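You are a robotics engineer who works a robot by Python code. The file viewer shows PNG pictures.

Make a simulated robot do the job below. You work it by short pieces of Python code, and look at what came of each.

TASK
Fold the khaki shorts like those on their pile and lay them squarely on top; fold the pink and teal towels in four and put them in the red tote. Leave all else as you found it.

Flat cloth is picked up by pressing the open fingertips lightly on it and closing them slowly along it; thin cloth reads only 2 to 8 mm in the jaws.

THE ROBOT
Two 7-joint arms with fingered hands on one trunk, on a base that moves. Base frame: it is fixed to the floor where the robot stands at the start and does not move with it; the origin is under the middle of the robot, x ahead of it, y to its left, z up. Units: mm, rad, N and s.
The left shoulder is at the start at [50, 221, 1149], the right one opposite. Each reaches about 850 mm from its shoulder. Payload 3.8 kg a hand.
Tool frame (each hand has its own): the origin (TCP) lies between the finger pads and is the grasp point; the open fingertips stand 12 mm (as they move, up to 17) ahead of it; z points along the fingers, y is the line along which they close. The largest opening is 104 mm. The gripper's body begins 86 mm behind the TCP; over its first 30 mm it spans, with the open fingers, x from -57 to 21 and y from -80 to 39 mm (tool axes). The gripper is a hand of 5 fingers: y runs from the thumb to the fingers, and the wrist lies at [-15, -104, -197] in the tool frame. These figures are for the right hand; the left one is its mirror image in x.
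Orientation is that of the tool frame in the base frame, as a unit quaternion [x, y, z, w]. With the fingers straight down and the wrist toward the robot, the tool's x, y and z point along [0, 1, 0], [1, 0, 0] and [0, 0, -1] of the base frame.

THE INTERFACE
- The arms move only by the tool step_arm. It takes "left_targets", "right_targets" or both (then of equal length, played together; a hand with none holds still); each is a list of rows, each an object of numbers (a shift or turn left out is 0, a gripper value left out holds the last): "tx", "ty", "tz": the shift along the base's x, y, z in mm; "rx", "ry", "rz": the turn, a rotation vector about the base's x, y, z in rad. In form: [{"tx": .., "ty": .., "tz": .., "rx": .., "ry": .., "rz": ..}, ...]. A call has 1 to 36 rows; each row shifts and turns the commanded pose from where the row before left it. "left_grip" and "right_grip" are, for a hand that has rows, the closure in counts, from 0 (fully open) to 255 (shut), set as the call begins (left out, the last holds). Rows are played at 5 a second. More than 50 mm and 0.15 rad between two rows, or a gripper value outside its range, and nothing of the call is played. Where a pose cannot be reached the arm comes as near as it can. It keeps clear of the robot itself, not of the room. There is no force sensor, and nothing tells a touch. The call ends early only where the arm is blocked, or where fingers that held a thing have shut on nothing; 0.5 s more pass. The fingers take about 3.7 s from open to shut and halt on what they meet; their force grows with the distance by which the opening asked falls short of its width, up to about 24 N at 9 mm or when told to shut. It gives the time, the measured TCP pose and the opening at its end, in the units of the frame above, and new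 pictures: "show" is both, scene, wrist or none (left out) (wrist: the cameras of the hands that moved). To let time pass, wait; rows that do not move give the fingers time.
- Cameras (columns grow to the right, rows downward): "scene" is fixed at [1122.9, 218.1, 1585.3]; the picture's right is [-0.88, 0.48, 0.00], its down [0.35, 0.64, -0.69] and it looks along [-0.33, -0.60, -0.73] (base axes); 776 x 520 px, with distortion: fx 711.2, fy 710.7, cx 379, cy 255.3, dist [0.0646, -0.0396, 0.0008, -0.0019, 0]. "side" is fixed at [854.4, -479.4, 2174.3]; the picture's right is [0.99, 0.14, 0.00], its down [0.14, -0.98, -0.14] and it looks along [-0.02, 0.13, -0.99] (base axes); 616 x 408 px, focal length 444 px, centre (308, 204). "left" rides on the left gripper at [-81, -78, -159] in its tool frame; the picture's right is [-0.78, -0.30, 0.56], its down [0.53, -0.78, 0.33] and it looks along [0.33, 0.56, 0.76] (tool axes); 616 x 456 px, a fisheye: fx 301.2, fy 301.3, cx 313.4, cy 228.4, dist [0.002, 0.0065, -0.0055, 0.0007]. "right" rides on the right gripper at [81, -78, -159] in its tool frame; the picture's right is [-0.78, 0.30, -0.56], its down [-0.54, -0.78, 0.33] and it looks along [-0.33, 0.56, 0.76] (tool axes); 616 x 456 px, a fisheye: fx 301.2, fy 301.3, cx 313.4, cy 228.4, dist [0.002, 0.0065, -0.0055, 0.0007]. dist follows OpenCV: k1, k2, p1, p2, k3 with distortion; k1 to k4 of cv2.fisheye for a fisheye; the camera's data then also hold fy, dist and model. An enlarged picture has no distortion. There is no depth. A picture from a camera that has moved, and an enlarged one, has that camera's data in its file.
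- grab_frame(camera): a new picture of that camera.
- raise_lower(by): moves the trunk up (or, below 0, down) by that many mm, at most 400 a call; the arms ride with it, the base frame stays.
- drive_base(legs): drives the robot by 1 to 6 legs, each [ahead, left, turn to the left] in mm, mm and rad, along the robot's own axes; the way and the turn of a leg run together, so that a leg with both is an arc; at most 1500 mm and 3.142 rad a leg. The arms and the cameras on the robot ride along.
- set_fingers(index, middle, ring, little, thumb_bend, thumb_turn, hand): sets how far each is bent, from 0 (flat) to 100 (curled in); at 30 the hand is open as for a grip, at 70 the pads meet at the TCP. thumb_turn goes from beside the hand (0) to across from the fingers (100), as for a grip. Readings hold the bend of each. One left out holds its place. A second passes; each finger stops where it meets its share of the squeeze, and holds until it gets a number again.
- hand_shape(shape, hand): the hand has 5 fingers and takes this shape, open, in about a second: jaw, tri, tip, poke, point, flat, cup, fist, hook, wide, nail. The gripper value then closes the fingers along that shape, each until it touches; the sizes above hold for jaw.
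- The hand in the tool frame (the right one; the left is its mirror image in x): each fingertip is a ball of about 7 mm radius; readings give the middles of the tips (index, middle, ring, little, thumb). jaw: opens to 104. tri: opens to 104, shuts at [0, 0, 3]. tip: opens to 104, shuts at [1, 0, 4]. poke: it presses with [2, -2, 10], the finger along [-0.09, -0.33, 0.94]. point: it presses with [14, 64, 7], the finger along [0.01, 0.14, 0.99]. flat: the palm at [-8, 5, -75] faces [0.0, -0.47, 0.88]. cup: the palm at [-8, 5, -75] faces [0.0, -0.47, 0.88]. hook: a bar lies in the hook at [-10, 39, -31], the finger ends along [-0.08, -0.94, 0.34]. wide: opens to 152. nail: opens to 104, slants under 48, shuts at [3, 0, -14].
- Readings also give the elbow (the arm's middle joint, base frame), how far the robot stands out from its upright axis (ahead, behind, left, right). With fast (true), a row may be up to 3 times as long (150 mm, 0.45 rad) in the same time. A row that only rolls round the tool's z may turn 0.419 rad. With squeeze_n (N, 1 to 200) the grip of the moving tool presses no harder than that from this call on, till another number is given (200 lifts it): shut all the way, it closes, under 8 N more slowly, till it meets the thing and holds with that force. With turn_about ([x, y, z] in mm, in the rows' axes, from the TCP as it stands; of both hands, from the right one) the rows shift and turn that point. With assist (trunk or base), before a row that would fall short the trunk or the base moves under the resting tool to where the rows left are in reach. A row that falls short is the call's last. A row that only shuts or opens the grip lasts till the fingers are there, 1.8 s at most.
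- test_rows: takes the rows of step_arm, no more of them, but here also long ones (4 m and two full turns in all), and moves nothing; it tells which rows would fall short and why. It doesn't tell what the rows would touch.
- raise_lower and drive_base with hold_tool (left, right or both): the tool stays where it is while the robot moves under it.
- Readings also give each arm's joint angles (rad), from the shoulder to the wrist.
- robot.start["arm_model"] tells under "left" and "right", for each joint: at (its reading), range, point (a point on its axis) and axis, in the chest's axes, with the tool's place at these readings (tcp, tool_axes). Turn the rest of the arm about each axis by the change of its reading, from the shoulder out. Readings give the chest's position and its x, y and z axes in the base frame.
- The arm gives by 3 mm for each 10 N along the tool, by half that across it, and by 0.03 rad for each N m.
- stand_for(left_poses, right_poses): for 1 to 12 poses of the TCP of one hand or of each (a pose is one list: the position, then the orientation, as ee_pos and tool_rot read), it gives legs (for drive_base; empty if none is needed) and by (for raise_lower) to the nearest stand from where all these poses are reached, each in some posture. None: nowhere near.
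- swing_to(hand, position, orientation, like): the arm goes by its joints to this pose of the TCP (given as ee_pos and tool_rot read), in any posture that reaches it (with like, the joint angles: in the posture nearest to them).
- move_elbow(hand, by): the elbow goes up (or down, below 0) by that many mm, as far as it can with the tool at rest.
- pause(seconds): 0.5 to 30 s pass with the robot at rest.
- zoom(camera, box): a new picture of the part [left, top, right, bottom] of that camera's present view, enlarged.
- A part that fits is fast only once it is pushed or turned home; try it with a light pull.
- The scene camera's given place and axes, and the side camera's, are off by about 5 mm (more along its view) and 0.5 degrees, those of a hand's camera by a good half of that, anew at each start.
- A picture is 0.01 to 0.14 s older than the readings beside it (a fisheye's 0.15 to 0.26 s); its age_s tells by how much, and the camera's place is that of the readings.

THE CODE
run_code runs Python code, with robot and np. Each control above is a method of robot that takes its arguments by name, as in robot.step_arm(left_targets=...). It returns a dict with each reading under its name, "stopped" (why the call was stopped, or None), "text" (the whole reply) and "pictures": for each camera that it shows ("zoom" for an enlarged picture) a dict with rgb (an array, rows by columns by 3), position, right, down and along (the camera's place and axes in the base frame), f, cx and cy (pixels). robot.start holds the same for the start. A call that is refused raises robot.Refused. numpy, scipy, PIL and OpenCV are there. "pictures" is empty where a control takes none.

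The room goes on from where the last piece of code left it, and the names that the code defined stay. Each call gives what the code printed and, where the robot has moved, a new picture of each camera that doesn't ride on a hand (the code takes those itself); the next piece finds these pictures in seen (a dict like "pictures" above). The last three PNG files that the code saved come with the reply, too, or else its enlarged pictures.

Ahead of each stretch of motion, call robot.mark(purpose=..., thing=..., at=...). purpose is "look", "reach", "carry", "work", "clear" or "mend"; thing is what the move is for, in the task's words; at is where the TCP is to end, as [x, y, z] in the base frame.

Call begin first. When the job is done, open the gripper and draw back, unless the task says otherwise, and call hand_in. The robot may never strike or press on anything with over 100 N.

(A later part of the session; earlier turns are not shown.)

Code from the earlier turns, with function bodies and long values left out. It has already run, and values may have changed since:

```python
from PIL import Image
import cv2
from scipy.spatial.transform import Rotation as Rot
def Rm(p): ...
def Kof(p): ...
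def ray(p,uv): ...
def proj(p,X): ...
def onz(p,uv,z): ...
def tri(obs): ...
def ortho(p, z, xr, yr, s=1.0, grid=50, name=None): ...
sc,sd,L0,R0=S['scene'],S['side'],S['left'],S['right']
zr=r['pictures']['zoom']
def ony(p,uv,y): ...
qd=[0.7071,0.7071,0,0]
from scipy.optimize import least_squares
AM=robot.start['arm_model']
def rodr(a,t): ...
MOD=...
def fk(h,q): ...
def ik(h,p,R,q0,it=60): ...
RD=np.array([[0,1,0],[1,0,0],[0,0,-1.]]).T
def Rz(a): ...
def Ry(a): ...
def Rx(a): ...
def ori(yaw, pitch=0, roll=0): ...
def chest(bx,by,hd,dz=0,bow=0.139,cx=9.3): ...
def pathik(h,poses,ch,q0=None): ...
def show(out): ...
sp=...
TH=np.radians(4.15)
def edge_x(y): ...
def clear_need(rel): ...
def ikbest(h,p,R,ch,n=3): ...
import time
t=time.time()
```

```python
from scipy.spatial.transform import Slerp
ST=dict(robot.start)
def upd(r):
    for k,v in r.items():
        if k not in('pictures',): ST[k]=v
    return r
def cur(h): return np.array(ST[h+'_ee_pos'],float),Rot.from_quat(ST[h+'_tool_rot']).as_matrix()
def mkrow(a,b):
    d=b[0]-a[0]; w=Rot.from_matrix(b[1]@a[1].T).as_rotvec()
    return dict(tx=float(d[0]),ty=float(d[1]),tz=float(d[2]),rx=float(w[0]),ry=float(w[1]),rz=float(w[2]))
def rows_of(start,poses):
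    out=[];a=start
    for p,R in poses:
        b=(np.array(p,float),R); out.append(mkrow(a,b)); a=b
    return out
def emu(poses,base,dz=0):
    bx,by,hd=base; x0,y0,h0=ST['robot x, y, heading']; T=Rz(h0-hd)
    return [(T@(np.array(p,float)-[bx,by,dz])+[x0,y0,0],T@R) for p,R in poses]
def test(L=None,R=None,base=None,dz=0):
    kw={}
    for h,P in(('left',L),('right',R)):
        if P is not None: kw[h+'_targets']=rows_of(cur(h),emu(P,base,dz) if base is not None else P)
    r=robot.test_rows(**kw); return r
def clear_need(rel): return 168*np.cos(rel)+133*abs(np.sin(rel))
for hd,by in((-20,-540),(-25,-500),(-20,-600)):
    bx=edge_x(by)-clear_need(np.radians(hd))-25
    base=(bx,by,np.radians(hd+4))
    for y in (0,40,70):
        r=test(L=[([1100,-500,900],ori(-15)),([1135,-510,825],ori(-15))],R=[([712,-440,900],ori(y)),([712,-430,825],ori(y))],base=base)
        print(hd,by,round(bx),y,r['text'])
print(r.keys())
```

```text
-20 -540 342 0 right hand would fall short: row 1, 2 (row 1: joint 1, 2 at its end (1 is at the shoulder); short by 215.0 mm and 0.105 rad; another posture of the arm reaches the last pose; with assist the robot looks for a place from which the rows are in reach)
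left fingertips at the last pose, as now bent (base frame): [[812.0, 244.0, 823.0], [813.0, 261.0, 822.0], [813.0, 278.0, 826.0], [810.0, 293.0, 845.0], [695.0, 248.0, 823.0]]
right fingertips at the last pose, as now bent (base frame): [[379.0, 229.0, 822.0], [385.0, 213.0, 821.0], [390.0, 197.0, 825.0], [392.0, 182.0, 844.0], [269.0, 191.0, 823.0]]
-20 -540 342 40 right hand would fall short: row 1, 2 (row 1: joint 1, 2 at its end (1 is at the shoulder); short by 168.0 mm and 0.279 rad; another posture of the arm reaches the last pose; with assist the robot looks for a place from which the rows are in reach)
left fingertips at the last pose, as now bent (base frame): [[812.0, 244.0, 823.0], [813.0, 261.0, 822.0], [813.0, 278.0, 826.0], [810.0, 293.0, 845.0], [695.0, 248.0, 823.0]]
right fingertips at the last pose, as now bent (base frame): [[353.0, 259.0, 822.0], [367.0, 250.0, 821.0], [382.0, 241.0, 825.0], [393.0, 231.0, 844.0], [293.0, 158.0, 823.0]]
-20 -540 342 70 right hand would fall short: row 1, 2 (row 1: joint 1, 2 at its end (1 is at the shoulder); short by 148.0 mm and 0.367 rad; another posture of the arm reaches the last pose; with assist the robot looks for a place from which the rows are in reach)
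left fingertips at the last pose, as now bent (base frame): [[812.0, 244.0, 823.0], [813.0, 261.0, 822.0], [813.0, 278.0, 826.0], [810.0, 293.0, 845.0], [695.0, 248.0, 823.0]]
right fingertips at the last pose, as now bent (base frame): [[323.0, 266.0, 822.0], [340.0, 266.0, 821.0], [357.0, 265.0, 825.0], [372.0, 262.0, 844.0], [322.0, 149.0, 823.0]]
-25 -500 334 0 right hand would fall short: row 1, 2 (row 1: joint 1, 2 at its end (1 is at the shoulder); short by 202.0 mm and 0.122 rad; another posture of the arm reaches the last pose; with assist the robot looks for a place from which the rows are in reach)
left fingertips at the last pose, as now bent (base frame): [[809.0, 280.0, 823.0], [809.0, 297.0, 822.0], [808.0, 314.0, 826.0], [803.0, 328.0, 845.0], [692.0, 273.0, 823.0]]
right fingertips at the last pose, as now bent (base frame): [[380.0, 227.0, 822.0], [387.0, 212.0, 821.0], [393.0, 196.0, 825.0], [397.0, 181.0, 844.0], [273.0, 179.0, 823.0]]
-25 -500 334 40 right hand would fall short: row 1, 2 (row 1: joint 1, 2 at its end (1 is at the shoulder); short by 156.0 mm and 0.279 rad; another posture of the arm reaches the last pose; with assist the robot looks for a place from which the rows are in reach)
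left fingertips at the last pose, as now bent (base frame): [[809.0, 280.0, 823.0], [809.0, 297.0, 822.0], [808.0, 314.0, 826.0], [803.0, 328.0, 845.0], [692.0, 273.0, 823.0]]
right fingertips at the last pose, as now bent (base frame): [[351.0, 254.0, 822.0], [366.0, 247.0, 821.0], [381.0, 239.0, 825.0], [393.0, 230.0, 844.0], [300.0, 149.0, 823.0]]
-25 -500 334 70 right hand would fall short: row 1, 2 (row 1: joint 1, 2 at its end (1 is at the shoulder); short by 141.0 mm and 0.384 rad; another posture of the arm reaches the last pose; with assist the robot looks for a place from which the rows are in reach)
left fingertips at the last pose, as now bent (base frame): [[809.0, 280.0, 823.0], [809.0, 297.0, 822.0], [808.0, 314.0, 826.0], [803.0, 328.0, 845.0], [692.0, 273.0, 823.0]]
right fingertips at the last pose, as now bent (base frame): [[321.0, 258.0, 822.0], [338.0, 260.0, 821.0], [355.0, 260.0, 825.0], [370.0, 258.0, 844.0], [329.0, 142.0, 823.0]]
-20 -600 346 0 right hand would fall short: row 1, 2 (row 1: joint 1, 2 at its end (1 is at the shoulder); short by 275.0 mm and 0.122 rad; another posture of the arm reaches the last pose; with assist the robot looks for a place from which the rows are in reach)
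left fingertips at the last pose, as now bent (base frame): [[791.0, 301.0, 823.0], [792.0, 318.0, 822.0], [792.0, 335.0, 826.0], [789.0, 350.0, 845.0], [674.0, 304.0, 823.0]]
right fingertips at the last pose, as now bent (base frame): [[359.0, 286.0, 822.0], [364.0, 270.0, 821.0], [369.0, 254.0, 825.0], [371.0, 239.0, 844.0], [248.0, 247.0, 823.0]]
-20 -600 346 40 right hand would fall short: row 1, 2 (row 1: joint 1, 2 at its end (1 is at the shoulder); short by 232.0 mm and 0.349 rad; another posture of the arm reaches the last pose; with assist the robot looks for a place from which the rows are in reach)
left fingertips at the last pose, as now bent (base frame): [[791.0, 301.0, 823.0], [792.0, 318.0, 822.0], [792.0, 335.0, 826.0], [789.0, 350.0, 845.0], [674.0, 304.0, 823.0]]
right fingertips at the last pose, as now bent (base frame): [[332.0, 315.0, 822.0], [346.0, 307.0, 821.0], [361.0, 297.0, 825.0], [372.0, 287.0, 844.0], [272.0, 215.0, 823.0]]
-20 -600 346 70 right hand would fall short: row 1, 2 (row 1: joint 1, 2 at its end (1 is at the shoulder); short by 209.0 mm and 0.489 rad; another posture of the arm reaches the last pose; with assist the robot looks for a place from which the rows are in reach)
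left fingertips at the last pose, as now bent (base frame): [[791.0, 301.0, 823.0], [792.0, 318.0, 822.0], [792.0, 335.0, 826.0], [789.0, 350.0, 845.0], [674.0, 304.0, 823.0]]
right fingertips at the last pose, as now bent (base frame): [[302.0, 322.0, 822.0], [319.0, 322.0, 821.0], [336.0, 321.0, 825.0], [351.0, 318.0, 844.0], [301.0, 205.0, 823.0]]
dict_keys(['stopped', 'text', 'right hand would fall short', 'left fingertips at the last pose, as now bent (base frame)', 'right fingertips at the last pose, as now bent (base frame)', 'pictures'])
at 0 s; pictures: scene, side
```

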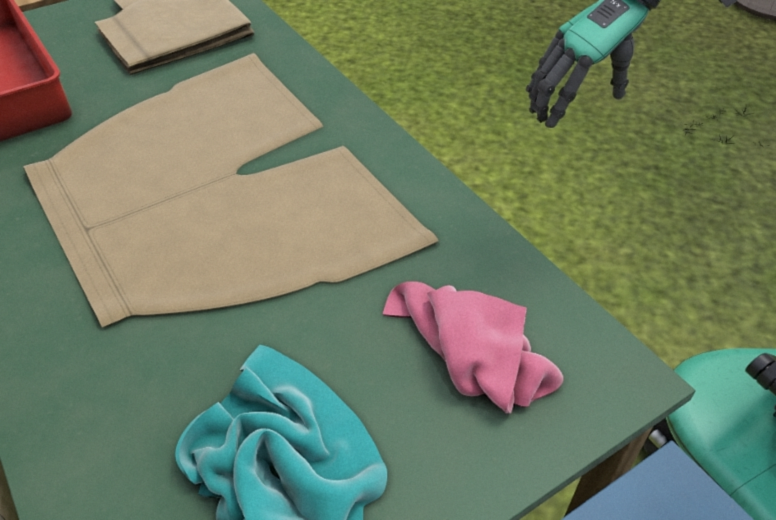

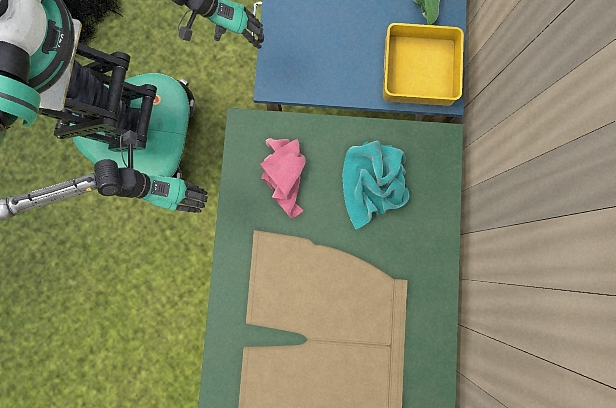

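```python
def short(r):
    return ' | '.join(l for l in r['text'].split('\n') if 'fingertips' not in l)
def standat(by,hd,gap=25):
    # hd: degrees relative to the table's normal
    return (edge_x(by)-(clear_need(np.radians(hd))+gap)/np.cos(TH),by,np.radians(hd)+TH)
for hd in (15,25,35):
  for by in (-400,-480,-560):
    base=standat(by,hd)
    r=test(R=[([1100,-500,900],ori(10)),([1135,-510,825],ori(10))],L=[([712,-440,900],ori(-30)),([712,-430,825],ori(-30))],base=base)
    print(hd,by,round(base[0]),short(r))
print()
for hd in (0,15,25,35):
  for by in (-900,-1000,-1080):
    base=standat(by,hd)
    r=test(R=[([1100,-850,900],ori(20,25)),([1160,-862,835],ori(20,30))],L=[([754,-900,900],ori(-40)),([754,-1005,830],ori(-40))],base=base)
    print(hd,by,round(base[0]),short(r))
```

```text
15 -400 338 right hand would fall short: row 2 (row 2: joint 1, 2 at its end (1 is at the shoulder); short by 37.0 mm and 0.0 rad; another posture of the arm reaches the last pose; with assist the robot looks for a place from which the rows are in reach)
15 -480 344 right hand would fall short: row 1, 2 (row 1: joint 1, 2 at its end (1 is at the shoulder); short by 4.0 mm and 0.0 rad; another posture of the arm reaches the last pose; with assist the robot looks for a place from which the rows are in reach)
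15 -560 349 right hand would fall short: row 1, 2 (row 1: joint 1, 2 at its end (1 is at the shoulder); short by 52.0 mm and 0.017 rad; another posture of the arm reaches the last pose; with assist the robot looks for a place from which the rows are in reach)
25 -400 326 every row is in reach
25 -480 332 right hand would fall short: row 2 (row 2: joint 1, 2 at its end (1 is at the shoulder); short by 5.0 mm and 0.0 rad; another posture of the arm reaches the last pose; with assist the robot looks for a place from which the rows are in reach)
25 -560 338 right hand would fall short: row 2 (row 2: joint 1, 2 at its end (1 is at the shoulder); short by 54.0 mm and 0.0 rad; another posture of the arm reaches the last pose; with assist the robot looks for a place from which the rows are in reach)
35 -400 320 every row is in reach
35 -480 326 every row is in reach
35 -560 332 every row is in reach

0 -900 403 right hand would fall short: row 1, 2 (row 1: joint 1, 2 at its end (1 is at the shoulder); short by 92.0 mm and 0.105 rad; another posture of the arm reaches the last pose; with assist the robot looks for a place from which the rows are in reach)
0 -1000 410 right hand would fall short: row 1, 2 (row 1: joint 1, 2 at its end (1 is at the shoulder); short by 177.0 mm and 0.175 rad; another posture of the arm reaches the last pose; with assist the robot looks for a place from which the rows are in reach)
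0 -1080 416 left hand would fall short: row 1, 2 (row 1: joint 4 at its end (1 is at the shoulder); short by 16.0 mm and 0.035 rad; another posture of the arm reaches the last pose; with assist the robot looks for a place from which the rows are in reach) | right hand would fall short: row 1, 2 (row 1: joint 1, 2 at its end (1 is at the shoulder); short by 250.0 mm and 0.227 rad; the last pose is in reach with the trunk moved by -200.0 mm; with assist the robot looks for a place from which the rows are in reach)
15 -900 374 right hand would fall short: row 2 (row 2: joint 1, 2 at its end (1 is at the shoulder); short by 70.0 mm and 0.07 rad; another posture of the arm reaches the last pose; with assist the robot looks for a place from which the rows are in reach)
15 -1000 381 right hand would fall short: row 1, 2 (row 1: joint 1, 2 at its end (1 is at the shoulder); short by 64.0 mm and 0.07 rad; another posture of the arm reaches the last pose; with assist the robot looks for a place from which the rows are in reach)
15 -1080 387 right hand would fall short: row 1, 2 (row 1: joint 1, 2 at its end (1 is at the shoulder); short by 132.0 mm and 0.14 rad; another posture of the arm reaches the last pose; with assist the robot looks for a place from which the rows are in reach)
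25 -900 362 every row is in reach
25 -1000 369 right hand would fall short: row 2 (row 2: joint 1, 2 at its end (1 is at the shoulder); short by 75.0 mm and 0.07 rad; another posture of the arm reaches the last pose; with assist the robot looks for a place from which the rows are in reach)
25 -1080 375 right hand would fall short: row 1, 2 (row 1: joint 1, 2 at its end (1 is at the shoulder); short by 54.0 mm and 0.07 rad; another posture of the arm reaches the last pose; with assist the robot looks for a place from which the rows are in reach)
35 -900 357 every row is in reach
35 -1000 364 every row is in reach
35 -1080 370 right hand would fall short: row 2 (row 2: joint 1, 2 at its end (1 is at the shoulder); short by 60.0 mm and 0.07 rad; another posture of the arm reaches the last pose; with assist the robot looks for a place from which the rows are in reach)
at 0 s; pictures: scene, side
```

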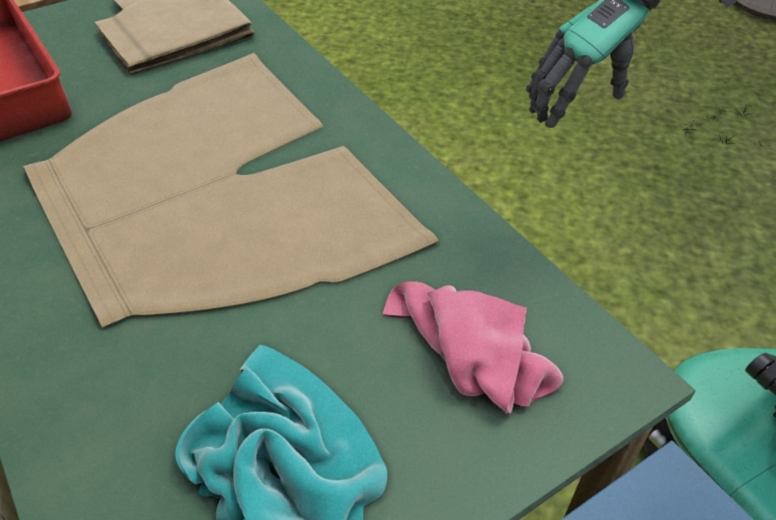

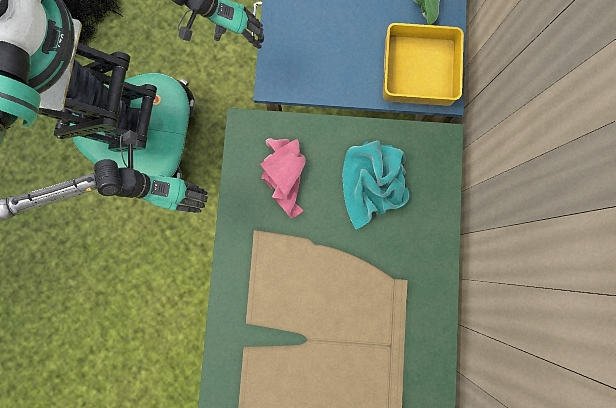

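```python
def segd(a,b,c,d):
    t=np.linspace(0,1,12)[:,None]; A=a+(b-a)*t; B=c+(d-c)*t
    return np.linalg.norm(A[:,None]-B[None],axis=2).min()
def caps(h,o,pose):
    P=o[3];p,R=np.array(pose[0],float),pose[1];sx=1 if h=='right' else -1
    T=lambda v:p+R@np.array([v[0]*sx,v[1],v[2]])
    return [(P[1],P[3],50),(P[3],P[5],42),(P[5],T((-15,-20,-100)),50),(T((-15,0,-80)),T((-10,0,-20)),40),(T((81,-78,-159)),T((0,-90,-170)),25)]
def armgap(oL,pL,oR,pR):
    return min(segd(a,b,c,d)-r-s for a,b,r in caps('left',oL,pL) for c,d,s in caps('right',oR,pR))
QN=np.array([0.9,0.7,-0.6,1.3,0.8,-1.3,0.7])
A_=standat(-420,13); 
for B_ in (standat(-1030,33),standat(-1060,30)):
  print('A',np.round(A_,2),'B',np.round(B_,2))
  for base,pL,pR in ((A_,([712,-437,825],ori(-45)),([1122,-521,825],ori(45))),(A_,([730,-510,980],ori(-55)),([1110,-580,920],ori(45))),
                   (B_,([760,-900,980],ori(-40)),([1125,-790,920],ori(65))),(B_,([772,-980,830],ori(-45)),([1130,-828,830],ori(65)))):
    ch=chest(*base)
    oL=pathik('left',[pL]*3,ch,MOD['left']['at'])[-1];oR=pathik('right',[pR]*3,ch,QN)[-1]
    show([oL,oR]);print('gap',round(armgap(oL,pL,oR,pR)))
```

```text
A [ 342.3 -420.     0.3] B [  366.7 -1030.      0.7]
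[ 0.99  0.35 -1.34  2.01  0.67 -1.2   0.44] 0 0.0 elb [510. -59. 967.] wr [ 649. -353. 1022.]
[ 1.3   0.42 -0.62  0.44  1.15 -1.01 -0.76] 0 0.0 elb [ 733. -638. 1061.] wr [1059. -605. 1022.]
gap 147
[ 1.43  0.08 -1.27  1.84  1.1  -1.31  0.41] 0 0.0 elb [ 596. -115. 1075.] wr [ 682. -416. 1177.]
[ 1.29  0.65 -0.61  0.79  1.2  -1.23 -0.62] 0 0.0 elb [ 723. -705. 1072.] wr [1047. -665. 1117.]
gap 96
[ 1.36  0.27 -1.16  1.86  1.24 -1.32  0.12] 0 0.0 elb [ 460. -617. 1060.] wr [ 690. -821. 1177.]
[ 1.58  0.24 -0.7   0.19  1.12 -1.06 -0.7 ] 2 0.0 elb [  800. -1043.  1134.] wr [1092. -892. 1117.]
gap 81
[ 1.11  0.1  -1.37  1.68  0.96 -1.09  0.03] 0 0.0 elb [ 467. -675.  988.] wr [ 709. -895. 1027.]
[ 1.42  0.29 -0.6   0.19  1.12 -0.96 -0.84] 1 0.0 elb [  802. -1060.  1092.] wr [1098. -930. 1027.]
gap 87
A [ 342.3 -420.     0.3] B [  370.3 -1060.      0.6]
[ 0.99  0.35 -1.34  2.01  0.67 -1.2   0.44] 0 0.0 elb [510. -59. 967.] wr [ 649. -353. 1022.]
[ 1.3   0.42 -0.62  0.44  1.15 -1.01 -0.76] 0 0.0 elb [ 733. -638. 1061.] wr [1059. -605. 1022.]
gap 147
[ 1.43  0.08 -1.27  1.84  1.1  -1.31  0.41] 0 0.0 elb [ 596. -115. 1075.] wr [ 682. -416. 1177.]
[ 1.29  0.65 -0.61  0.79  1.2  -1.23 -0.62] 0 0.0 elb [ 723. -705. 1072.] wr [1047. -665. 1117.]
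gap 96
[ 1.32  0.4  -1.1   1.92  1.27 -1.33  0.08] 0 0.0 elb [ 453. -627. 1055.] wr [ 690. -821. 1177.]
[ 1.53  0.24 -0.94  0.4   1.25 -1.03 -0.53] 26 0.02 elb [  798. -1091.  1113.] wr [1067. -902. 1112.]
gap 108
[ 1.08  0.24 -1.31  1.76  0.98 -1.11  0.  ] 0 0.0 elb [ 462. -682.  984.] wr [ 709. -895. 1027.]
[ 1.38  0.29 -0.94  0.41  1.32 -0.91 -0.64] 24 0.02 elb [  798. -1111.  1072.] wr [1073. -937. 1025.]
gap 107
at 0 s; pictures: none, as the robot has not moved
```

```python
def leg_to(frm,to):
    d=Rz(-frm[2])@np.array([to[0]-frm[0],to[1]-frm[1],0]); th=to[2]-frm[2]
    s=np.sinc(th/2/np.pi); u=Rz(-th/2)@d/s
    return [float(u[0]),float(u[1]),float(th)]
def base(): return tuple(ST['robot x, y, heading'])
def brief(r):
    print('t',r.get('time'),'stopped',r.get('stopped'),'base',r.get('robot x, y, heading'))
    for h in('left','right'):
        if h+'_ee_pos' in r: print(' ',h,r[h+'_ee_pos'],'w',r[h+'_grip_width'],'bend',r[h+'_bend'],'q',r[h+'_joint angles'],'elb',r[h+'_elbow'])
robot.mark(purpose='reach',thing='khaki shorts',at=[928,-605,1032])
leg=leg_to(base(),A_);print(leg,A_)
r=upd(robot.drive_base(legs=[leg]));print(r['text'])
pl=robot.grab_frame(camera='left')['pictures']['left'];pr=robot.grab_frame(camera='right')['pictures']['right']
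L1,R1=pl,pr
Image.fromarray(np.hstack([pl['rgb'],pr['rgb']])).save('w.png')
```

```text
[275.025363513668, -466.83414764453306, 0.29532396671702754] (np.float64(342.2554049672393), -420, np.float64(0.29932396671702755))
time: 3.6
left_ee_pos: [867.4, -160.4, 1020.9]
left_tool_rot: [0.589, 0.808, 0.002, -0.001]
left_grip_width: 103.7
left_shape: jaw
left_bend: [30.0, 30.0, 30.0, 30.0, 30.0, 97.0]
left_fingertips: [[-5.8, 57.7, 3.1], [10.4, 58.8, 4.1], [28.2, 59.8, 0.1], [43.2, 57.4, -19.1], [0.5, -59.1, 2.3]]
left_joint angles: [1.316, 0.503, -0.881, 1.744, 0.719, -1.702, 0.852]
left_elbow: [526.8, -8.1, 1064.0]
right_ee_pos: [933.1, -605.3, 1031.5]
right_tool_rot: [0.591, 0.807, -0.004, 0.0]
right_grip_width: 103.7
right_shape: jaw
right_bend: [30.0, 30.0, 30.0, 30.0, 30.0, 97.0]
right_fingertips: [[5.4, 58.1, 2.9], [-11.1, 58.9, 4.4], [-28.5, 59.2, 0.8], [-43.3, 57.1, -18.9], [0.1, -58.2, 1.8]]
right_joint angles: [-0.031, 1.957, 0.225, 1.991, 1.569, -0.906, 0.627]
right_elbow: [588.1, -861.9, 1257.9]
trunk travel left (down, up): [-227.0, 230.0]
robot x, y, heading: [344.8, -428.6, 0.313]
stands out: [660.0, 340.0, 420.0, 570.0]
chest position: [354.4, -423.7, 1154.0]
chest axes: [[0.9421, 0.3048, -0.1395], [-0.3077, 0.9515, 0.0006], [0.1329, 0.0424, 0.9902]]
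at 4 s; pictures: scene, side, w.png
```

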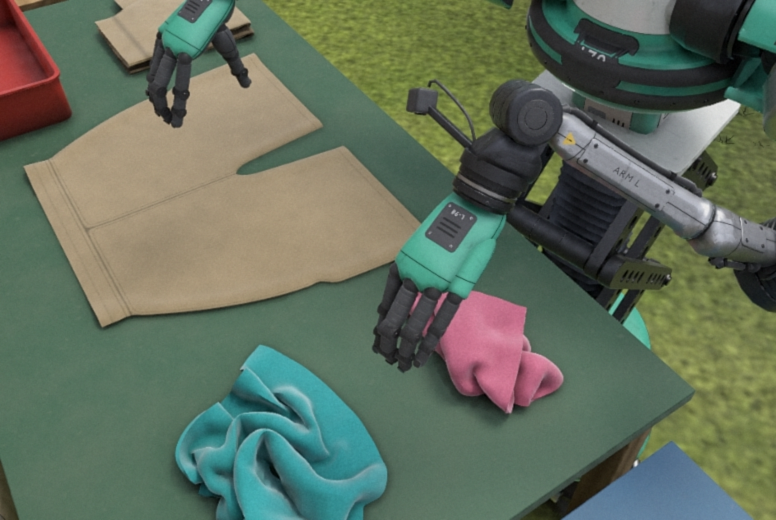

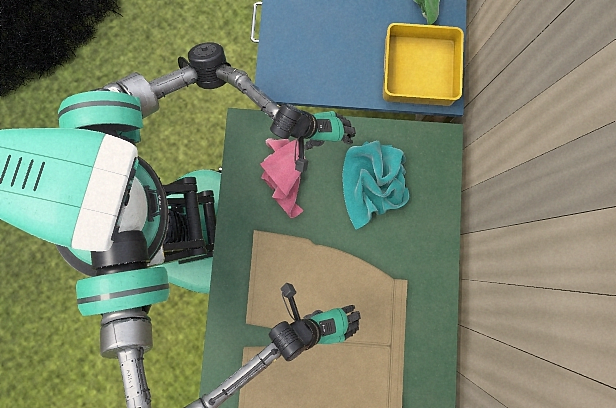

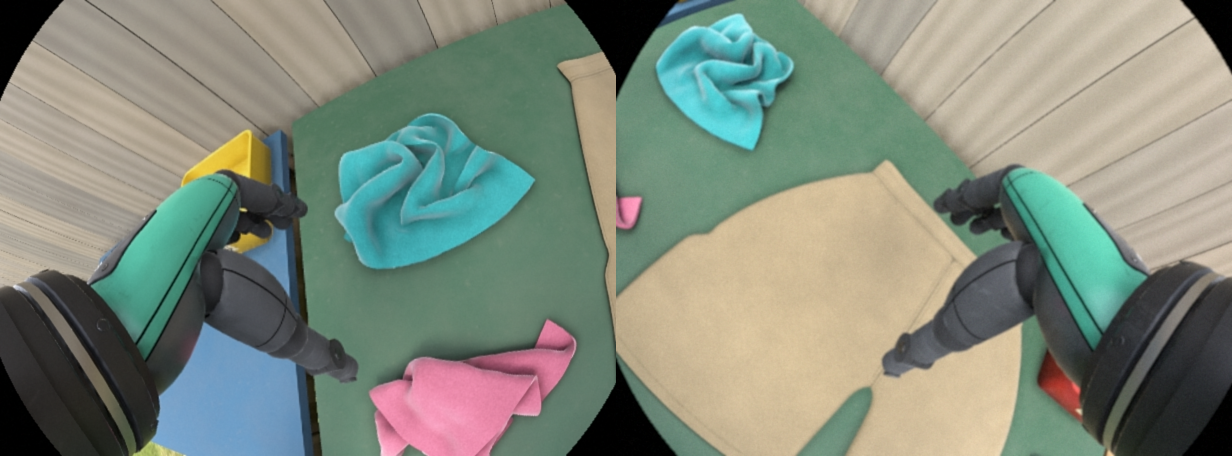

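```python
def crop(p,uv,r=20,s=8):
    im=p['rgb'];u,v=uv
    M=np.array([[1/s,0,u-r],[0,1/s,v-r]],float)
    c=cv2.warpAffine(np.ascontiguousarray(im),M,(2*r*s,2*r*s),flags=cv2.INTER_CUBIC|cv2.WARP_INVERSE_MAP)
    cv2.drawMarker(c,(r*s,r*s),(255,0,0),cv2.MARKER_CROSS,10,1); return c
def sheet(items,name,r=12,s=8,n=6):
    cs=[crop(p,uv,r,s) for p,uv in items]
    for i,c in enumerate(cs): cv2.putText(c,str(i),(3,14),0,.5,(255,255,0),1)
    while len(cs)%n: cs.append(np.zeros_like(cs[0]))
    Image.fromarray(np.vstack([np.hstack(cs[i:i+n]) for i in range(0,len(cs),n)])).save(name)
sc1,sd1=seen['scene'],seen['side']
obs=dict(teal=[(sc,(261,345)),(sd,(357,229)),(R0,(326,107)),(L0,(485,5)),(L1,(535,180)),(R1,(136,149))],
 waistL=[(sc,(102,327)),(sd,(407,280)),(R0,(381,107)),(L1,(557,63)),(R1,(271,159))],
 pink=[(sc,(383,315)),(sd,(302,210)),(L1,(548,319)),(R1,(26,197))],
 hemL=[(sc,(438,240)),(sd,(254,230)),(R0,(297,229))],
 crotch=[(sc,(237,172)),(sd,(307,340)),(R1,(252,387))],
 tc=[(sc,(694,391)),(sd,(228,109)),(L0,(513,295)),(R0,(38,165))])
sheet([o for k in obs for o in obs[k]],'s.png')
for k,o in obs.items(): print(k,*tri(o))
```

```text
teal [ 990.8 -358.6  811.4] [array([-2.4, -2.8]), array([0.6, 3. ]), array([-2. , -0.2]), array([-1.6,  0. ]), array([-0.7, -0.1]), array([-5.6, -0.5])]
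waistL [1162.8 -489.7  816.8] [array([-0.3, -6. ]), array([2. , 3.1]), array([-2.1, -1.3]), array([-0.5,  1.2]), array([-5. , -0.7])]
pink [ 821.6 -322.6  805.4] [array([-0.5,  0.6]), array([2.8, 2.9]), array([-2.5,  2.3]), array([-6.8,  1.1])]
hemL [ 678.2 -403.5  817.8] [array([ 1.5, -2. ]), array([0.4, 1.8]), array([-3.3, -2.1])]
crotch [ 888.4 -701.3  815.6] [array([ 0.7, -1.4]), array([1.7, 1.4]), array([-4.7,  0. ])]
tc [534.2 -29.9 804.6] [array([-1.6, -0.6]), array([1.1, 1.4]), array([0.6, 0. ]), array([-4.7, -0.6])]
at 4 s; pictures: s.png
```

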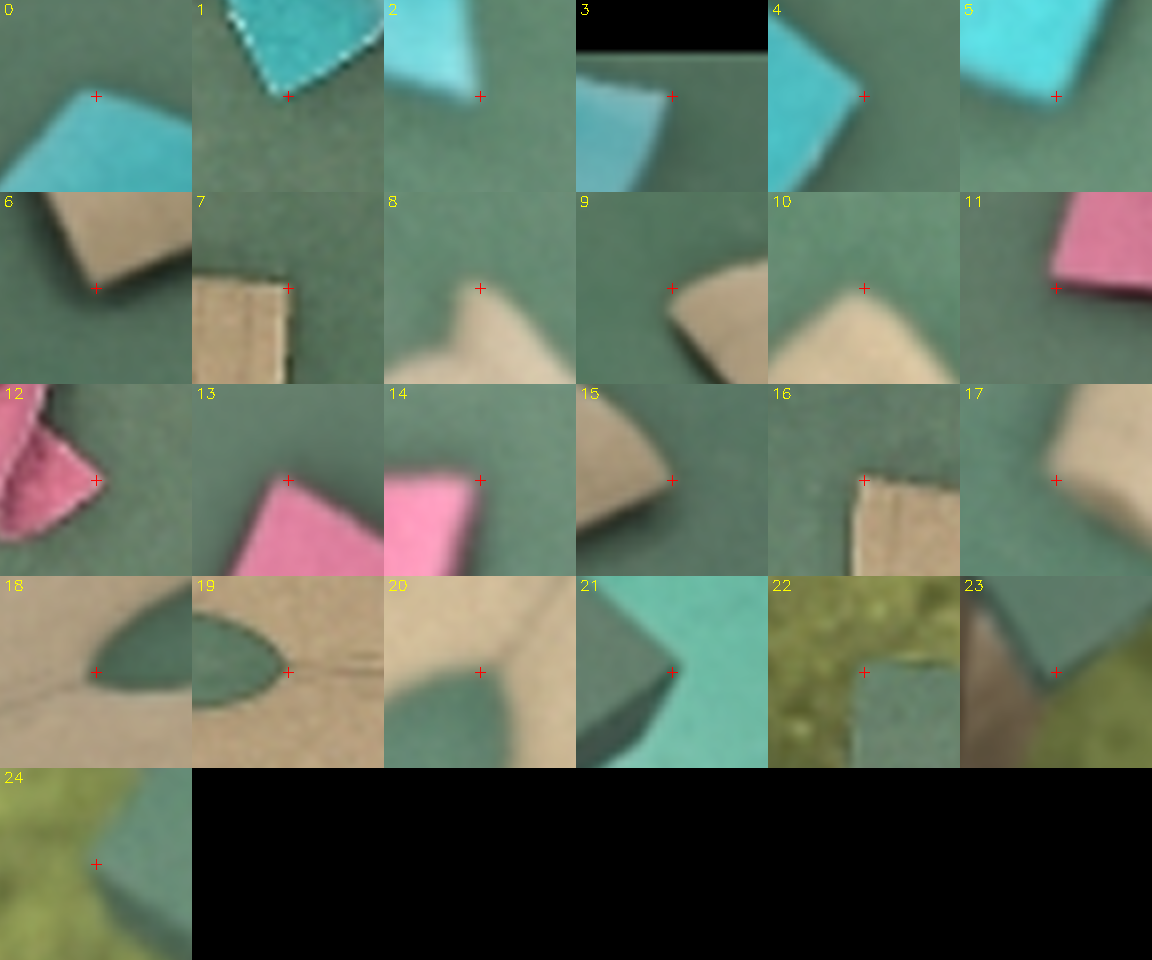

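```python
def tips(h,st=None):
    st=st or ST; p=np.array(st[h+'_ee_pos']);R=Rot.from_quat(st[h+'_tool_rot']).as_matrix()
    return p+np.array(st[h+'_fingertips'])@R.T
def overlay(p,pts,name=None,box=None,s=3,col=(255,0,0)):
    im=np.ascontiguousarray(p['rgb']); uv=proj(p,pts)
    if box is None:
        c=uv.mean(0); box=[int(c[0]-70),int(c[1]-60),int(c[0]+70),int(c[1]+60)]
    M=np.array([[1/s,0,box[0]],[0,1/s,box[1]]],float)
    o=cv2.warpAffine(im,M,((box[2]-box[0])*s,(box[3]-box[1])*s),flags=cv2.INTER_CUBIC|cv2.WARP_INVERSE_MAP)
    for u,v in uv: cv2.circle(o,(int((u-box[0])*s),int((v-box[1])*s)),2,col,-1)
    if name: Image.fromarray(o).save(name)
    return o
ims=[overlay(sc1,tips('left')),overlay(sc1,tips('right')),overlay(sc,tips('right',robot.start)),overlay(sd1,tips('left')),overlay(sd1,tips('right')),overlay(sd,tips('right',robot.start))]
Image.fromarray(np.vstack([np.hstack(ims[:3]),np.hstack(ims[3:])])).save('s.png')
z=robot.zoom(camera='scene',box=[60,250,200,345])['pictures']['zoom'];Image.fromarray(z['rgb']).save('z1.png')
z=robot.zoom(camera='right',box=[0,300,280,456])['pictures']['zoom'];Image.fromarray(z['rgb']).save('z2.png')
```

```text
at 4 s; pictures: s.png, z1.png, z2.png
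```

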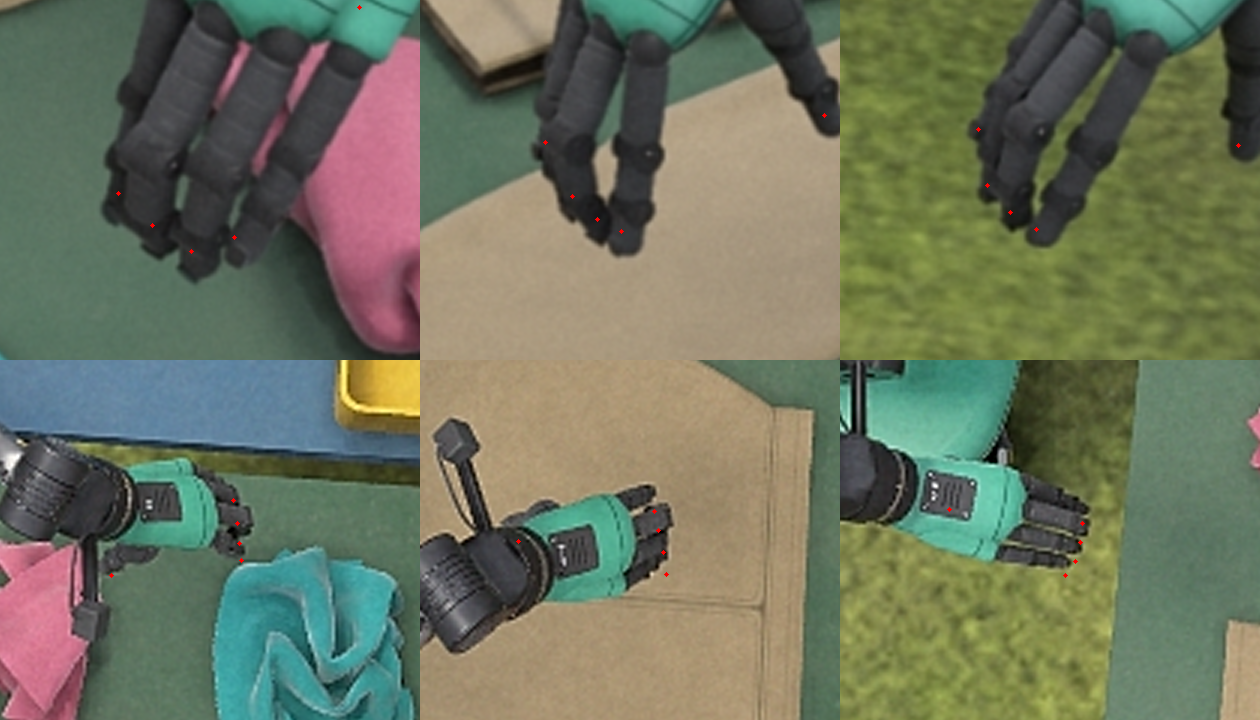

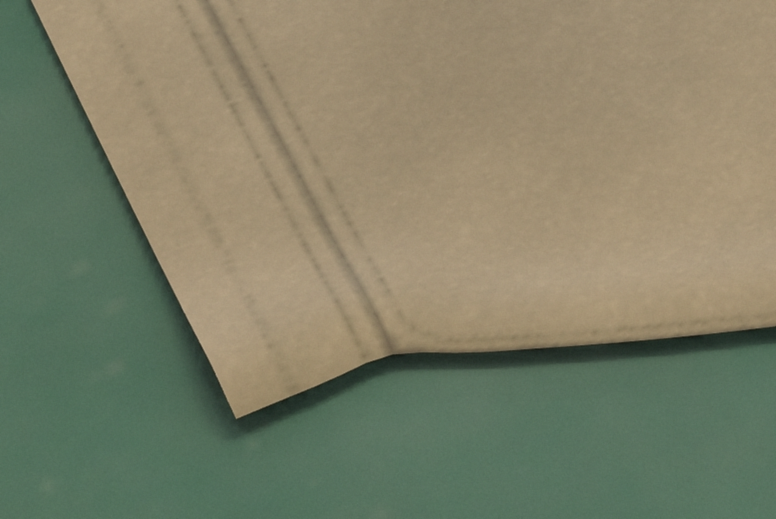

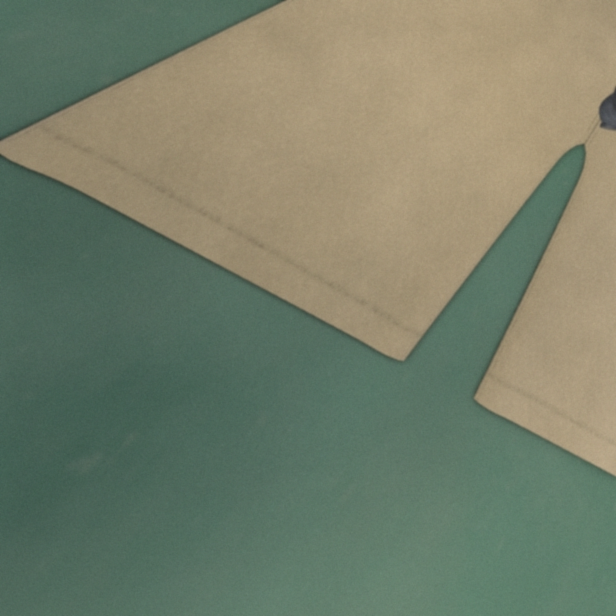

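```python
CAL={k:np.zeros(6) for k in('scene','side','left','right')}
def corr(p,cam,c=None):
    c=CAL[cam] if c is None else c
    R=Rm(p); q=dict(p); R2=Rot.from_rotvec(c[3:]/1000).as_matrix()@R
    q['position']=p['position']+c[:3]@R; q['right'],q['down'],q['along']=R2; return q
VIEWS={'sc':(sc,'scene'),'sd':(sd,'side'),'R0':(R0,'right'),'L0':(L0,'left'),'L1':(L1,'left'),'R1':(R1,'right')}
OBS=dict(teal=dict(sc=(260,344.3),sd=(356,229.5),R0=(326,107.7),L0=(484.5,4.6),L1=(534.9,179.2),R1=(136.1,150.2)),
 waistL=dict(sc=(102,327.1),sd=(407.4,279.5),R0=(380.4,106.2),L1=(557,64),R1=(271,158.5)),
 pink=dict(sc=(382.3,313.4),sd=(303.2,210.4),L1=(546.9,318.4),R1=(26.1,196.2)),
 hemL=dict(sc=(438.4,240),sd=(253.8,229.4),R0=(295.5,227.8)),
 crotch=dict(sc=(235.8,173),sd=(306.8,339.1),R1=(253.9,386.1)),
 tc=dict(sc=(695.4,390),sd=(226.9,107.5),L0=(511.8,296.4),R0=(37,164.8)),
 tfar=dict(sd=(463,124),L1=(292,121),L0=(302,51)),
 inL=dict(sc=(344.5,145.5),sd=(246,323)),inR=dict(sc=(323.5,125),sd=(243,347)))
# fingertips: told place, seen pixel
KN=[('sc',tips('right',robot.start)[0],proj(sc,tips('right',robot.start)[0])[0]+(2,1.5)),('sc',tips('right',robot.start)[4],proj(sc,tips('right',robot.start)[4])[0]+(1.5,1)),
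    ('sc',tips('right')[0],proj(sc,tips('right')[0])[0]+(1.3,3.3)),('sc',tips('right')[4],proj(sc,tips('right')[4])[0]+(1.3,2.3)),
    ('sc',tips('left')[2],proj(sc,tips('left')[2])[0]+(2.3,4)),
    ('sd',tips('right',robot.start)[0],proj(sd,tips('right',robot.start)[0])[0]+(0,-3.3)),('sd',tips('left')[4],proj(sd,tips('left')[4])[0]+(1,-2.5))]
def BA():
    names=list(OBS);cams=list(CAL);vs=[v for v in VIEWS if VIEWS[v][1] in('left','right')]
    X0=np.array([tri([(VIEWS[v][0],uv) for v,uv in OBS[n].items()])[0] for n in names])
    def f(x):
        C=dict(zip(cams,x[:24].reshape(4,6)));E=dict(zip(vs,x[24:24+6*len(vs)].reshape(-1,6)));X=x[24+6*len(vs):].reshape(-1,3)
        P={v:corr(p,c,C[c]+(E[v] if v in E else 0)) for v,(p,c) in VIEWS.items()}
        res=[]
        for i,n in enumerate(names):
            for v,uv in OBS[n].items(): res+=list((proj(P[v],X[i])[0]-uv)/0.7)
        for v,Xk,uv in KN: res+=list((proj(P[v],Xk)[0]-uv)/2)
        for c in cams: res+=list(C[c]/(np.array([4,4,7,7,7,7]) if c in('scene','side') else np.array([2.5,2.5,4,4,4,4])))
        for v in vs: res+=list(E[v]/np.array([2,2,2,4,4,4]))
        return np.array(res)
    s=least_squares(f,np.r_[np.zeros(24+6*len(vs)),X0.ravel()],loss='soft_l1')
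    x=s.x
    for c,v in zip(cams,x[:24].reshape(4,6)): CAL[c]=v
    print(CAL,s.cost); PT=dict(zip(names,x[24+6*len(vs):].reshape(-1,3)))
    for n in names: print(n,PT[n])
    return PT
PT=BA()
```

```text
{'scene': array([-1.5, -3.1,  0.2,  0.4,  1.1, -7.7]), 'side': array([ 0.2,  0.8, -5.7,  7. , -4. , -1.4]), 'left': array([ 1.4, -0.4, -0.5,  3.2,  0.3,  4.4]), 'right': array([-0. , -0. , -4. ,  0.6,  4.8,  1.6])} 10.944391786264225
teal [ 991.4 -360.9  810.8]
waistL [1166.4 -490.7  814.4]
pink [ 823.9 -326.   812.1]
hemL [ 680.2 -407.   813.6]
crotch [ 890.6 -707.7  812.3]
tc [533.7 -30.3 804. ]
tfar [1289.1   20.7  807.3]
inL [ 699.3 -686.   812. ]
inR [ 704.5 -756.9  812. ]
at 4 s; pictures: none, as the robot has not moved
```

```python
CMD={}
def quat(R): return Rot.from_matrix(R).as_quat().tolist()
def interp(way,n):
    # way: list of (p,R); smooth path through them, n poses (without the first)
    from scipy.interpolate import PchipInterpolator
    P=np.array([w[0] for w in way],float);RR=Rot.from_matrix([w[1] for w in way])
    d=np.array([max(np.linalg.norm(P[i+1]-P[i])/50,(RR[i+1]*RR[i].inv()).magnitude()/.15,1e-3) for i in range(len(P)-1)])
    t=np.r_[0,np.cumsum(d)]; f=PchipInterpolator(t,P) if len(P)>2 else (lambda s:P[0]+(P[1]-P[0])*s/t[-1]); sl=Slerp(t,RR)
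    return [(np.array(f(s)),sl(s).as_matrix()) for s in np.linspace(0,t[-1],n+1)[1:]]
def start_of(h): return CMD.get(h) or cur(h)
def plan(ways,step=40,astep=.13,n=None):
    W={h:[start_of(h)]+[(np.array(p,float),R) for p,R in w] for h,w in ways.items()}
    k=n or 1
    while True:
        PP={h:interp(w,k) for h,w in W.items()}; RW={h:rows_of(W[h][0],PP[h]) for h in W}
        if all(np.linalg.norm([r['tx'],r['ty'],r['tz']])<=step and np.linalg.norm([r['rx'],r['ry'],r['rz']])<=astep for h in RW for r in RW[h]): return PP,RW
        k+=1
def go(L=None,R=None,lg=None,rg=None,step=40,astep=.13,n=None,check=True,dry=False,quiet=False,**kw):
    ways={h:w for h,w in(('left',L),('right',R)) if w is not None}
    PP,RW=plan(ways,step,astep,n)
    a={h+'_targets':RW[h] for h in RW}
    if check or dry:
        t=robot.test_rows(**a); s=short(t)
        if dry or 'every row is in reach' not in s:
            print('TEST',len(list(RW.values())[0]),'rows:',s)
            if dry: return PP
            raise RuntimeError('not in reach')
    if lg is not None:a['left_grip']=lg
    if rg is not None:a['right_grip']=rg
    r=upd(robot.step_arm(**a,**kw))
    for h in PP:
        CMD[h]=PP[h][-1]
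        if r['stopped']: CMD.pop(h)
    if not quiet:
        brief(r)
        for h in PP: print('  err',h,cur(h)[0]-PP[h][-1][0],np.round(Rot.from_matrix(cur(h)[1]@PP[h][-1][1].T).as_rotvec()*1000))
    return r
def cams(name='w.png'):
    P=[corr(robot.grab_frame(camera=c)['pictures'][c],c) for c in('left','right')]
    Image.fromarray(np.hstack([p['rgb'] for p in P])).save(name); return P
GR=np.array([1129,-529,0.]);GL=np.array([718,-442.5,0.])
robot.mark(purpose='reach',thing='khaki shorts',at=[1129,-529,860])
try:
    r=upd(robot.swing_to(hand='right',position=[1110,-535,930],orientation=quat(ori(50)),like=[1.35,0.5,-0.62,0.6,1.15,-1.15,-0.7]));brief(r)
    CMD.clear()
    go(L=[([760,-400,950],ori(-35)),(GL+[0,0,860],ori(-50))],R=[(GR+[0,0,860],ori(50))],lg=130,rg=130)
    print(ST['left_fingertips'],ST['right_fingertips'])
    L2,R2=cams()
except robot.Refused as e: print(e)
```

```text
t 6.7 stopped None base [344.8, -428.5, 0.313]
  left [866.9, -160.2, 1021.2] w 103.7 bend [30.0, 30.0, 30.0, 30.0, 30.0, 97.0] q [1.316, 0.503, -0.881, 1.744, 0.719, -1.702, 0.852] elb [526.8, -8.1, 1064.0]
  right [1110.6, -535.0, 929.3] w 103.7 bend [30.0, 30.0, 30.0, 30.0, 30.0, 97.0] q [1.292, 0.543, -0.492, 0.778, 1.075, -1.304, -0.648] elb [735.9, -678.1, 1068.0]
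t 9.6 stopped None base [344.8, -428.5, 0.313]
  left [717.9, -442.0, 859.5] w 50.0 bend [50.0, 51.0, 50.0, 50.0, 51.0, 100.0] q [1.014, 0.325, -1.255, 2.018, 0.787, -1.258, 0.305] elb [517.0, -68.0, 973.0]
  right [1127.8, -529.0, 860.3] w 50.0 bend [50.0, 51.0, 50.0, 50.0, 50.0, 100.0] q [1.347, 0.417, -0.487, 0.422, 1.072, -1.126, -0.857] elb [742.8, -641.1, 1077.0]
  err left [-0.1  0.5 -0.5] [-1. -4. -0.]
  err right [-1.2  0.   0.3] [-1. -4. -4.]
[[-6.6, 33.3, 4.1], [11.5, 32.6, 3.5], [27.2, 33.2, 0.3], [41.7, 35.1, -11.9], [0.0, -33.7, 2.7]] [[5.8, 33.3, 3.2], [-11.2, 32.4, 3.7], [-27.2, 32.2, -0.3], [-42.2, 35.0, -12.5], [-0.2, -32.2, 3.2]]
at 10 s; pictures: scene, side, w.png
```

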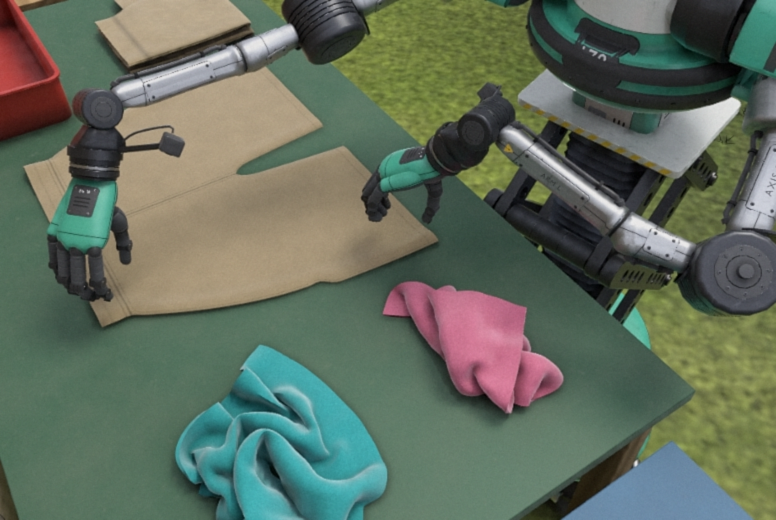

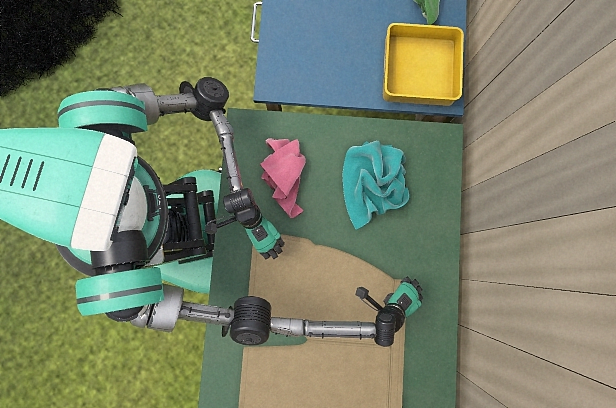

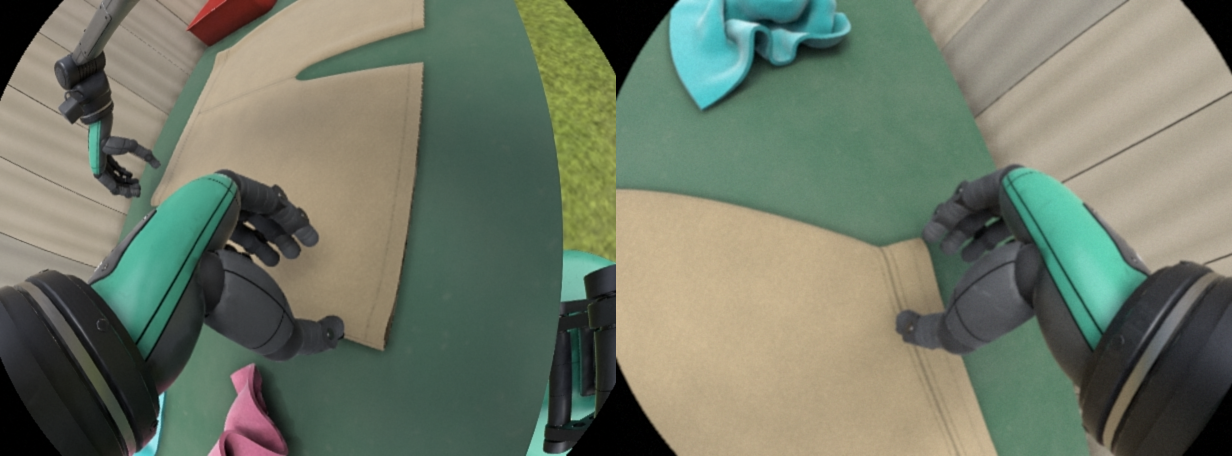

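```python
L2r=robot.grab_frame(camera='left')['pictures']['left'];R2r=robot.grab_frame(camera='right')['pictures']['right']
def down_tips(h,z): 
    t=tips(h).copy(); t[:,2]=z; return t
a=overlay(L2,np.r_[down_tips('left',812),tips('left'),[PT['hemL']]],box=[250,200,430,380],s=3)
b=overlay(R2,np.r_[down_tips('right',812),tips('right'),[PT['waistL']]],box=[220,190,400,370],s=3)
Image.fromarray(np.hstack([a,b])).save('w.png')
sheet([(L2r,(384,350)),(L2r,(423,62)),(L2r,(424,28)),(L2r,(297,76)),(L2r,(251,363)),(R2r,(306,237)),(R2r,(86,109)),(R2r,(265,246)),(sc,(131,315)),(R1,(257,172)),(sd,(394,279)),(L1,(570,82))],'s.png')
```

```text
at 10 s; pictures: w.png, s.png
```

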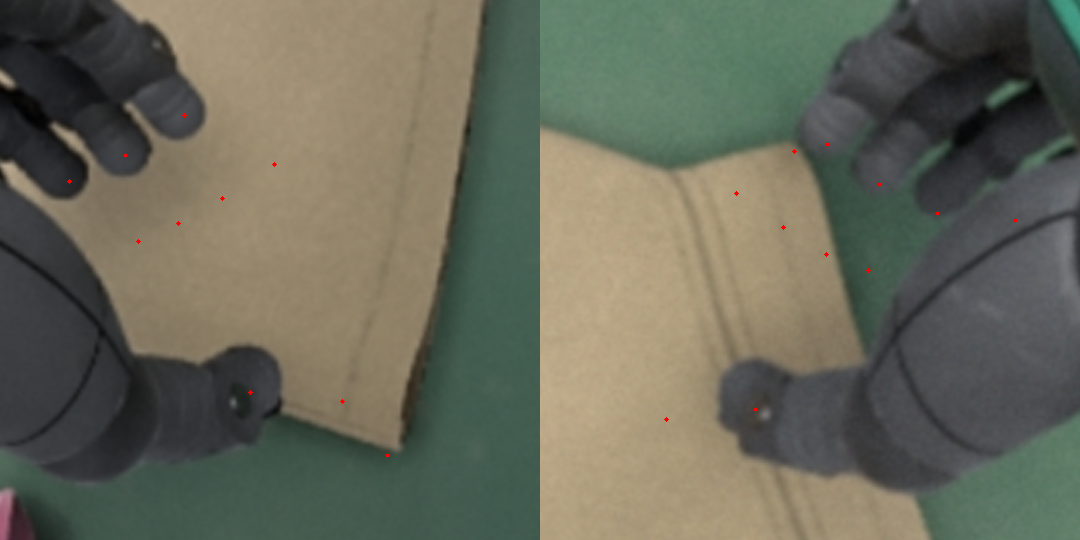

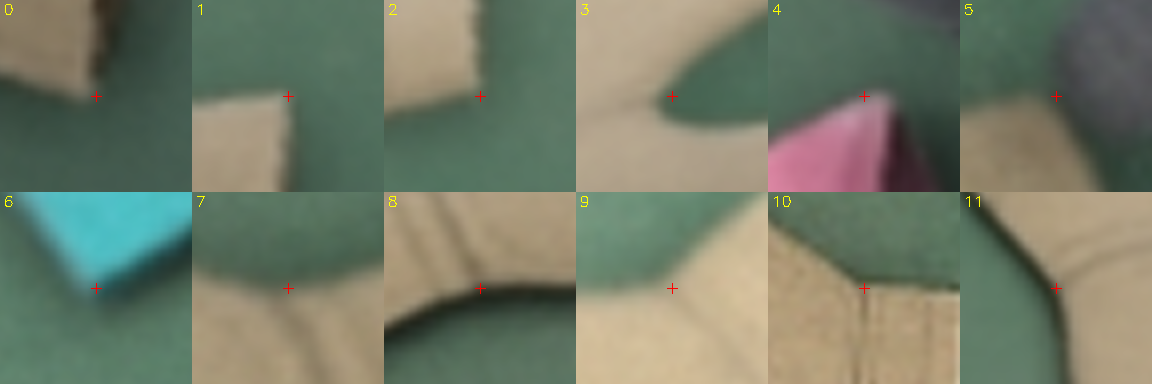

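```python
VIEWS.update(L2=(L2r,'left'),R2=(R2r,'right'))
OBS['hemL']['L2']=(383.5,350.3);OBS['inL']['L2']=(423,61.6);OBS['inR']['L2']=(424.2,27.8);OBS['crotch']['L2']=(295.2,77);OBS['teal']['R2']=(85.3,109.6)
OBS['band']=dict(R2=(263,246),sc=(130.5,314.8),R1=(256,170.7),sd=(393.8,277.8),L1=(570,82))
PT=BA()
robot.mark(purpose='reach',thing='khaki shorts',at=[1129,-529,818])
go(L=[(GL+[0,0,824],ori(-50))],R=[(GR+[0,0,824],ori(50))],step=15)
print(ST['left_fingertips'],ST['right_fingertips'])
go(L=[(GL+[0,0,819],ori(-50))],R=[(GR+[0,0,819],ori(50))],step=15)
print(ST['left_fingertips'],ST['right_fingertips'])
def wz(name='w.png',s=3):
    P=[corr(robot.grab_frame(camera=c)['pictures'][c],c) for c in('left','right')]
    a=overlay(P[0],tips('left'),box=[210,190,410,390],s=s);b=overlay(P[1],tips('right'),box=[210,190,410,390],s=s)
    Image.fromarray(np.hstack([a,b])).save(name); return P
wz();
```

```text
{'scene': array([-1.4, -6.2,  0.6,  3.8,  0.9, -6.9]), 'side': array([-0. ,  0.7, -8.5,  7.4, -3.9, -1.1]), 'left': array([ 0.4,  0. , -1.6,  3.5,  0.2,  6.3]), 'right': array([ 0.1,  1.2, -3.4,  1.2,  4.2,  0.8])} 17.174404978393508
teal [ 991.  -361.2  810.1]
waistL [1166.5 -491.3  813.6]
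pink [ 823.2 -326.3  811.1]
hemL [ 679.7 -407.3  812.3]
crotch [ 889.9 -710.4  808.2]
tc [532.8 -30.4 803.5]
tfar [1289.6   21.4  806.8]
inL [ 698.6 -687.6  809.1]
inR [ 703.5 -759.2  806.2]
band [1127.  -492.8  812.3]
TEST 3 rows: right hand would fall short: row 3 (row 3: the arm is stretched; short by 8.0 mm and 0.0 rad; the last pose is in reach with the trunk moved by -100.0 mm; with assist the robot looks for a place from which the rows are in reach)
Traceback (most recent call last):
  File "code18", line 6, in <module>
    go(L=[(GL+[0,0,824],ori(-50))],R=[(GR+[0,0,824],ori(50))],step=15)
    ~~^^^^^^^^^^^^^^^^^^^^^^^^^^^^^^^^^^^^^^^^^^^^^^^^^^^^^^^^^^^^^^^^
  File "code16", line 27, in go
    raise RuntimeError('not in reach')
RuntimeError: not in reach
at 10 s; pictures: scene, side
```

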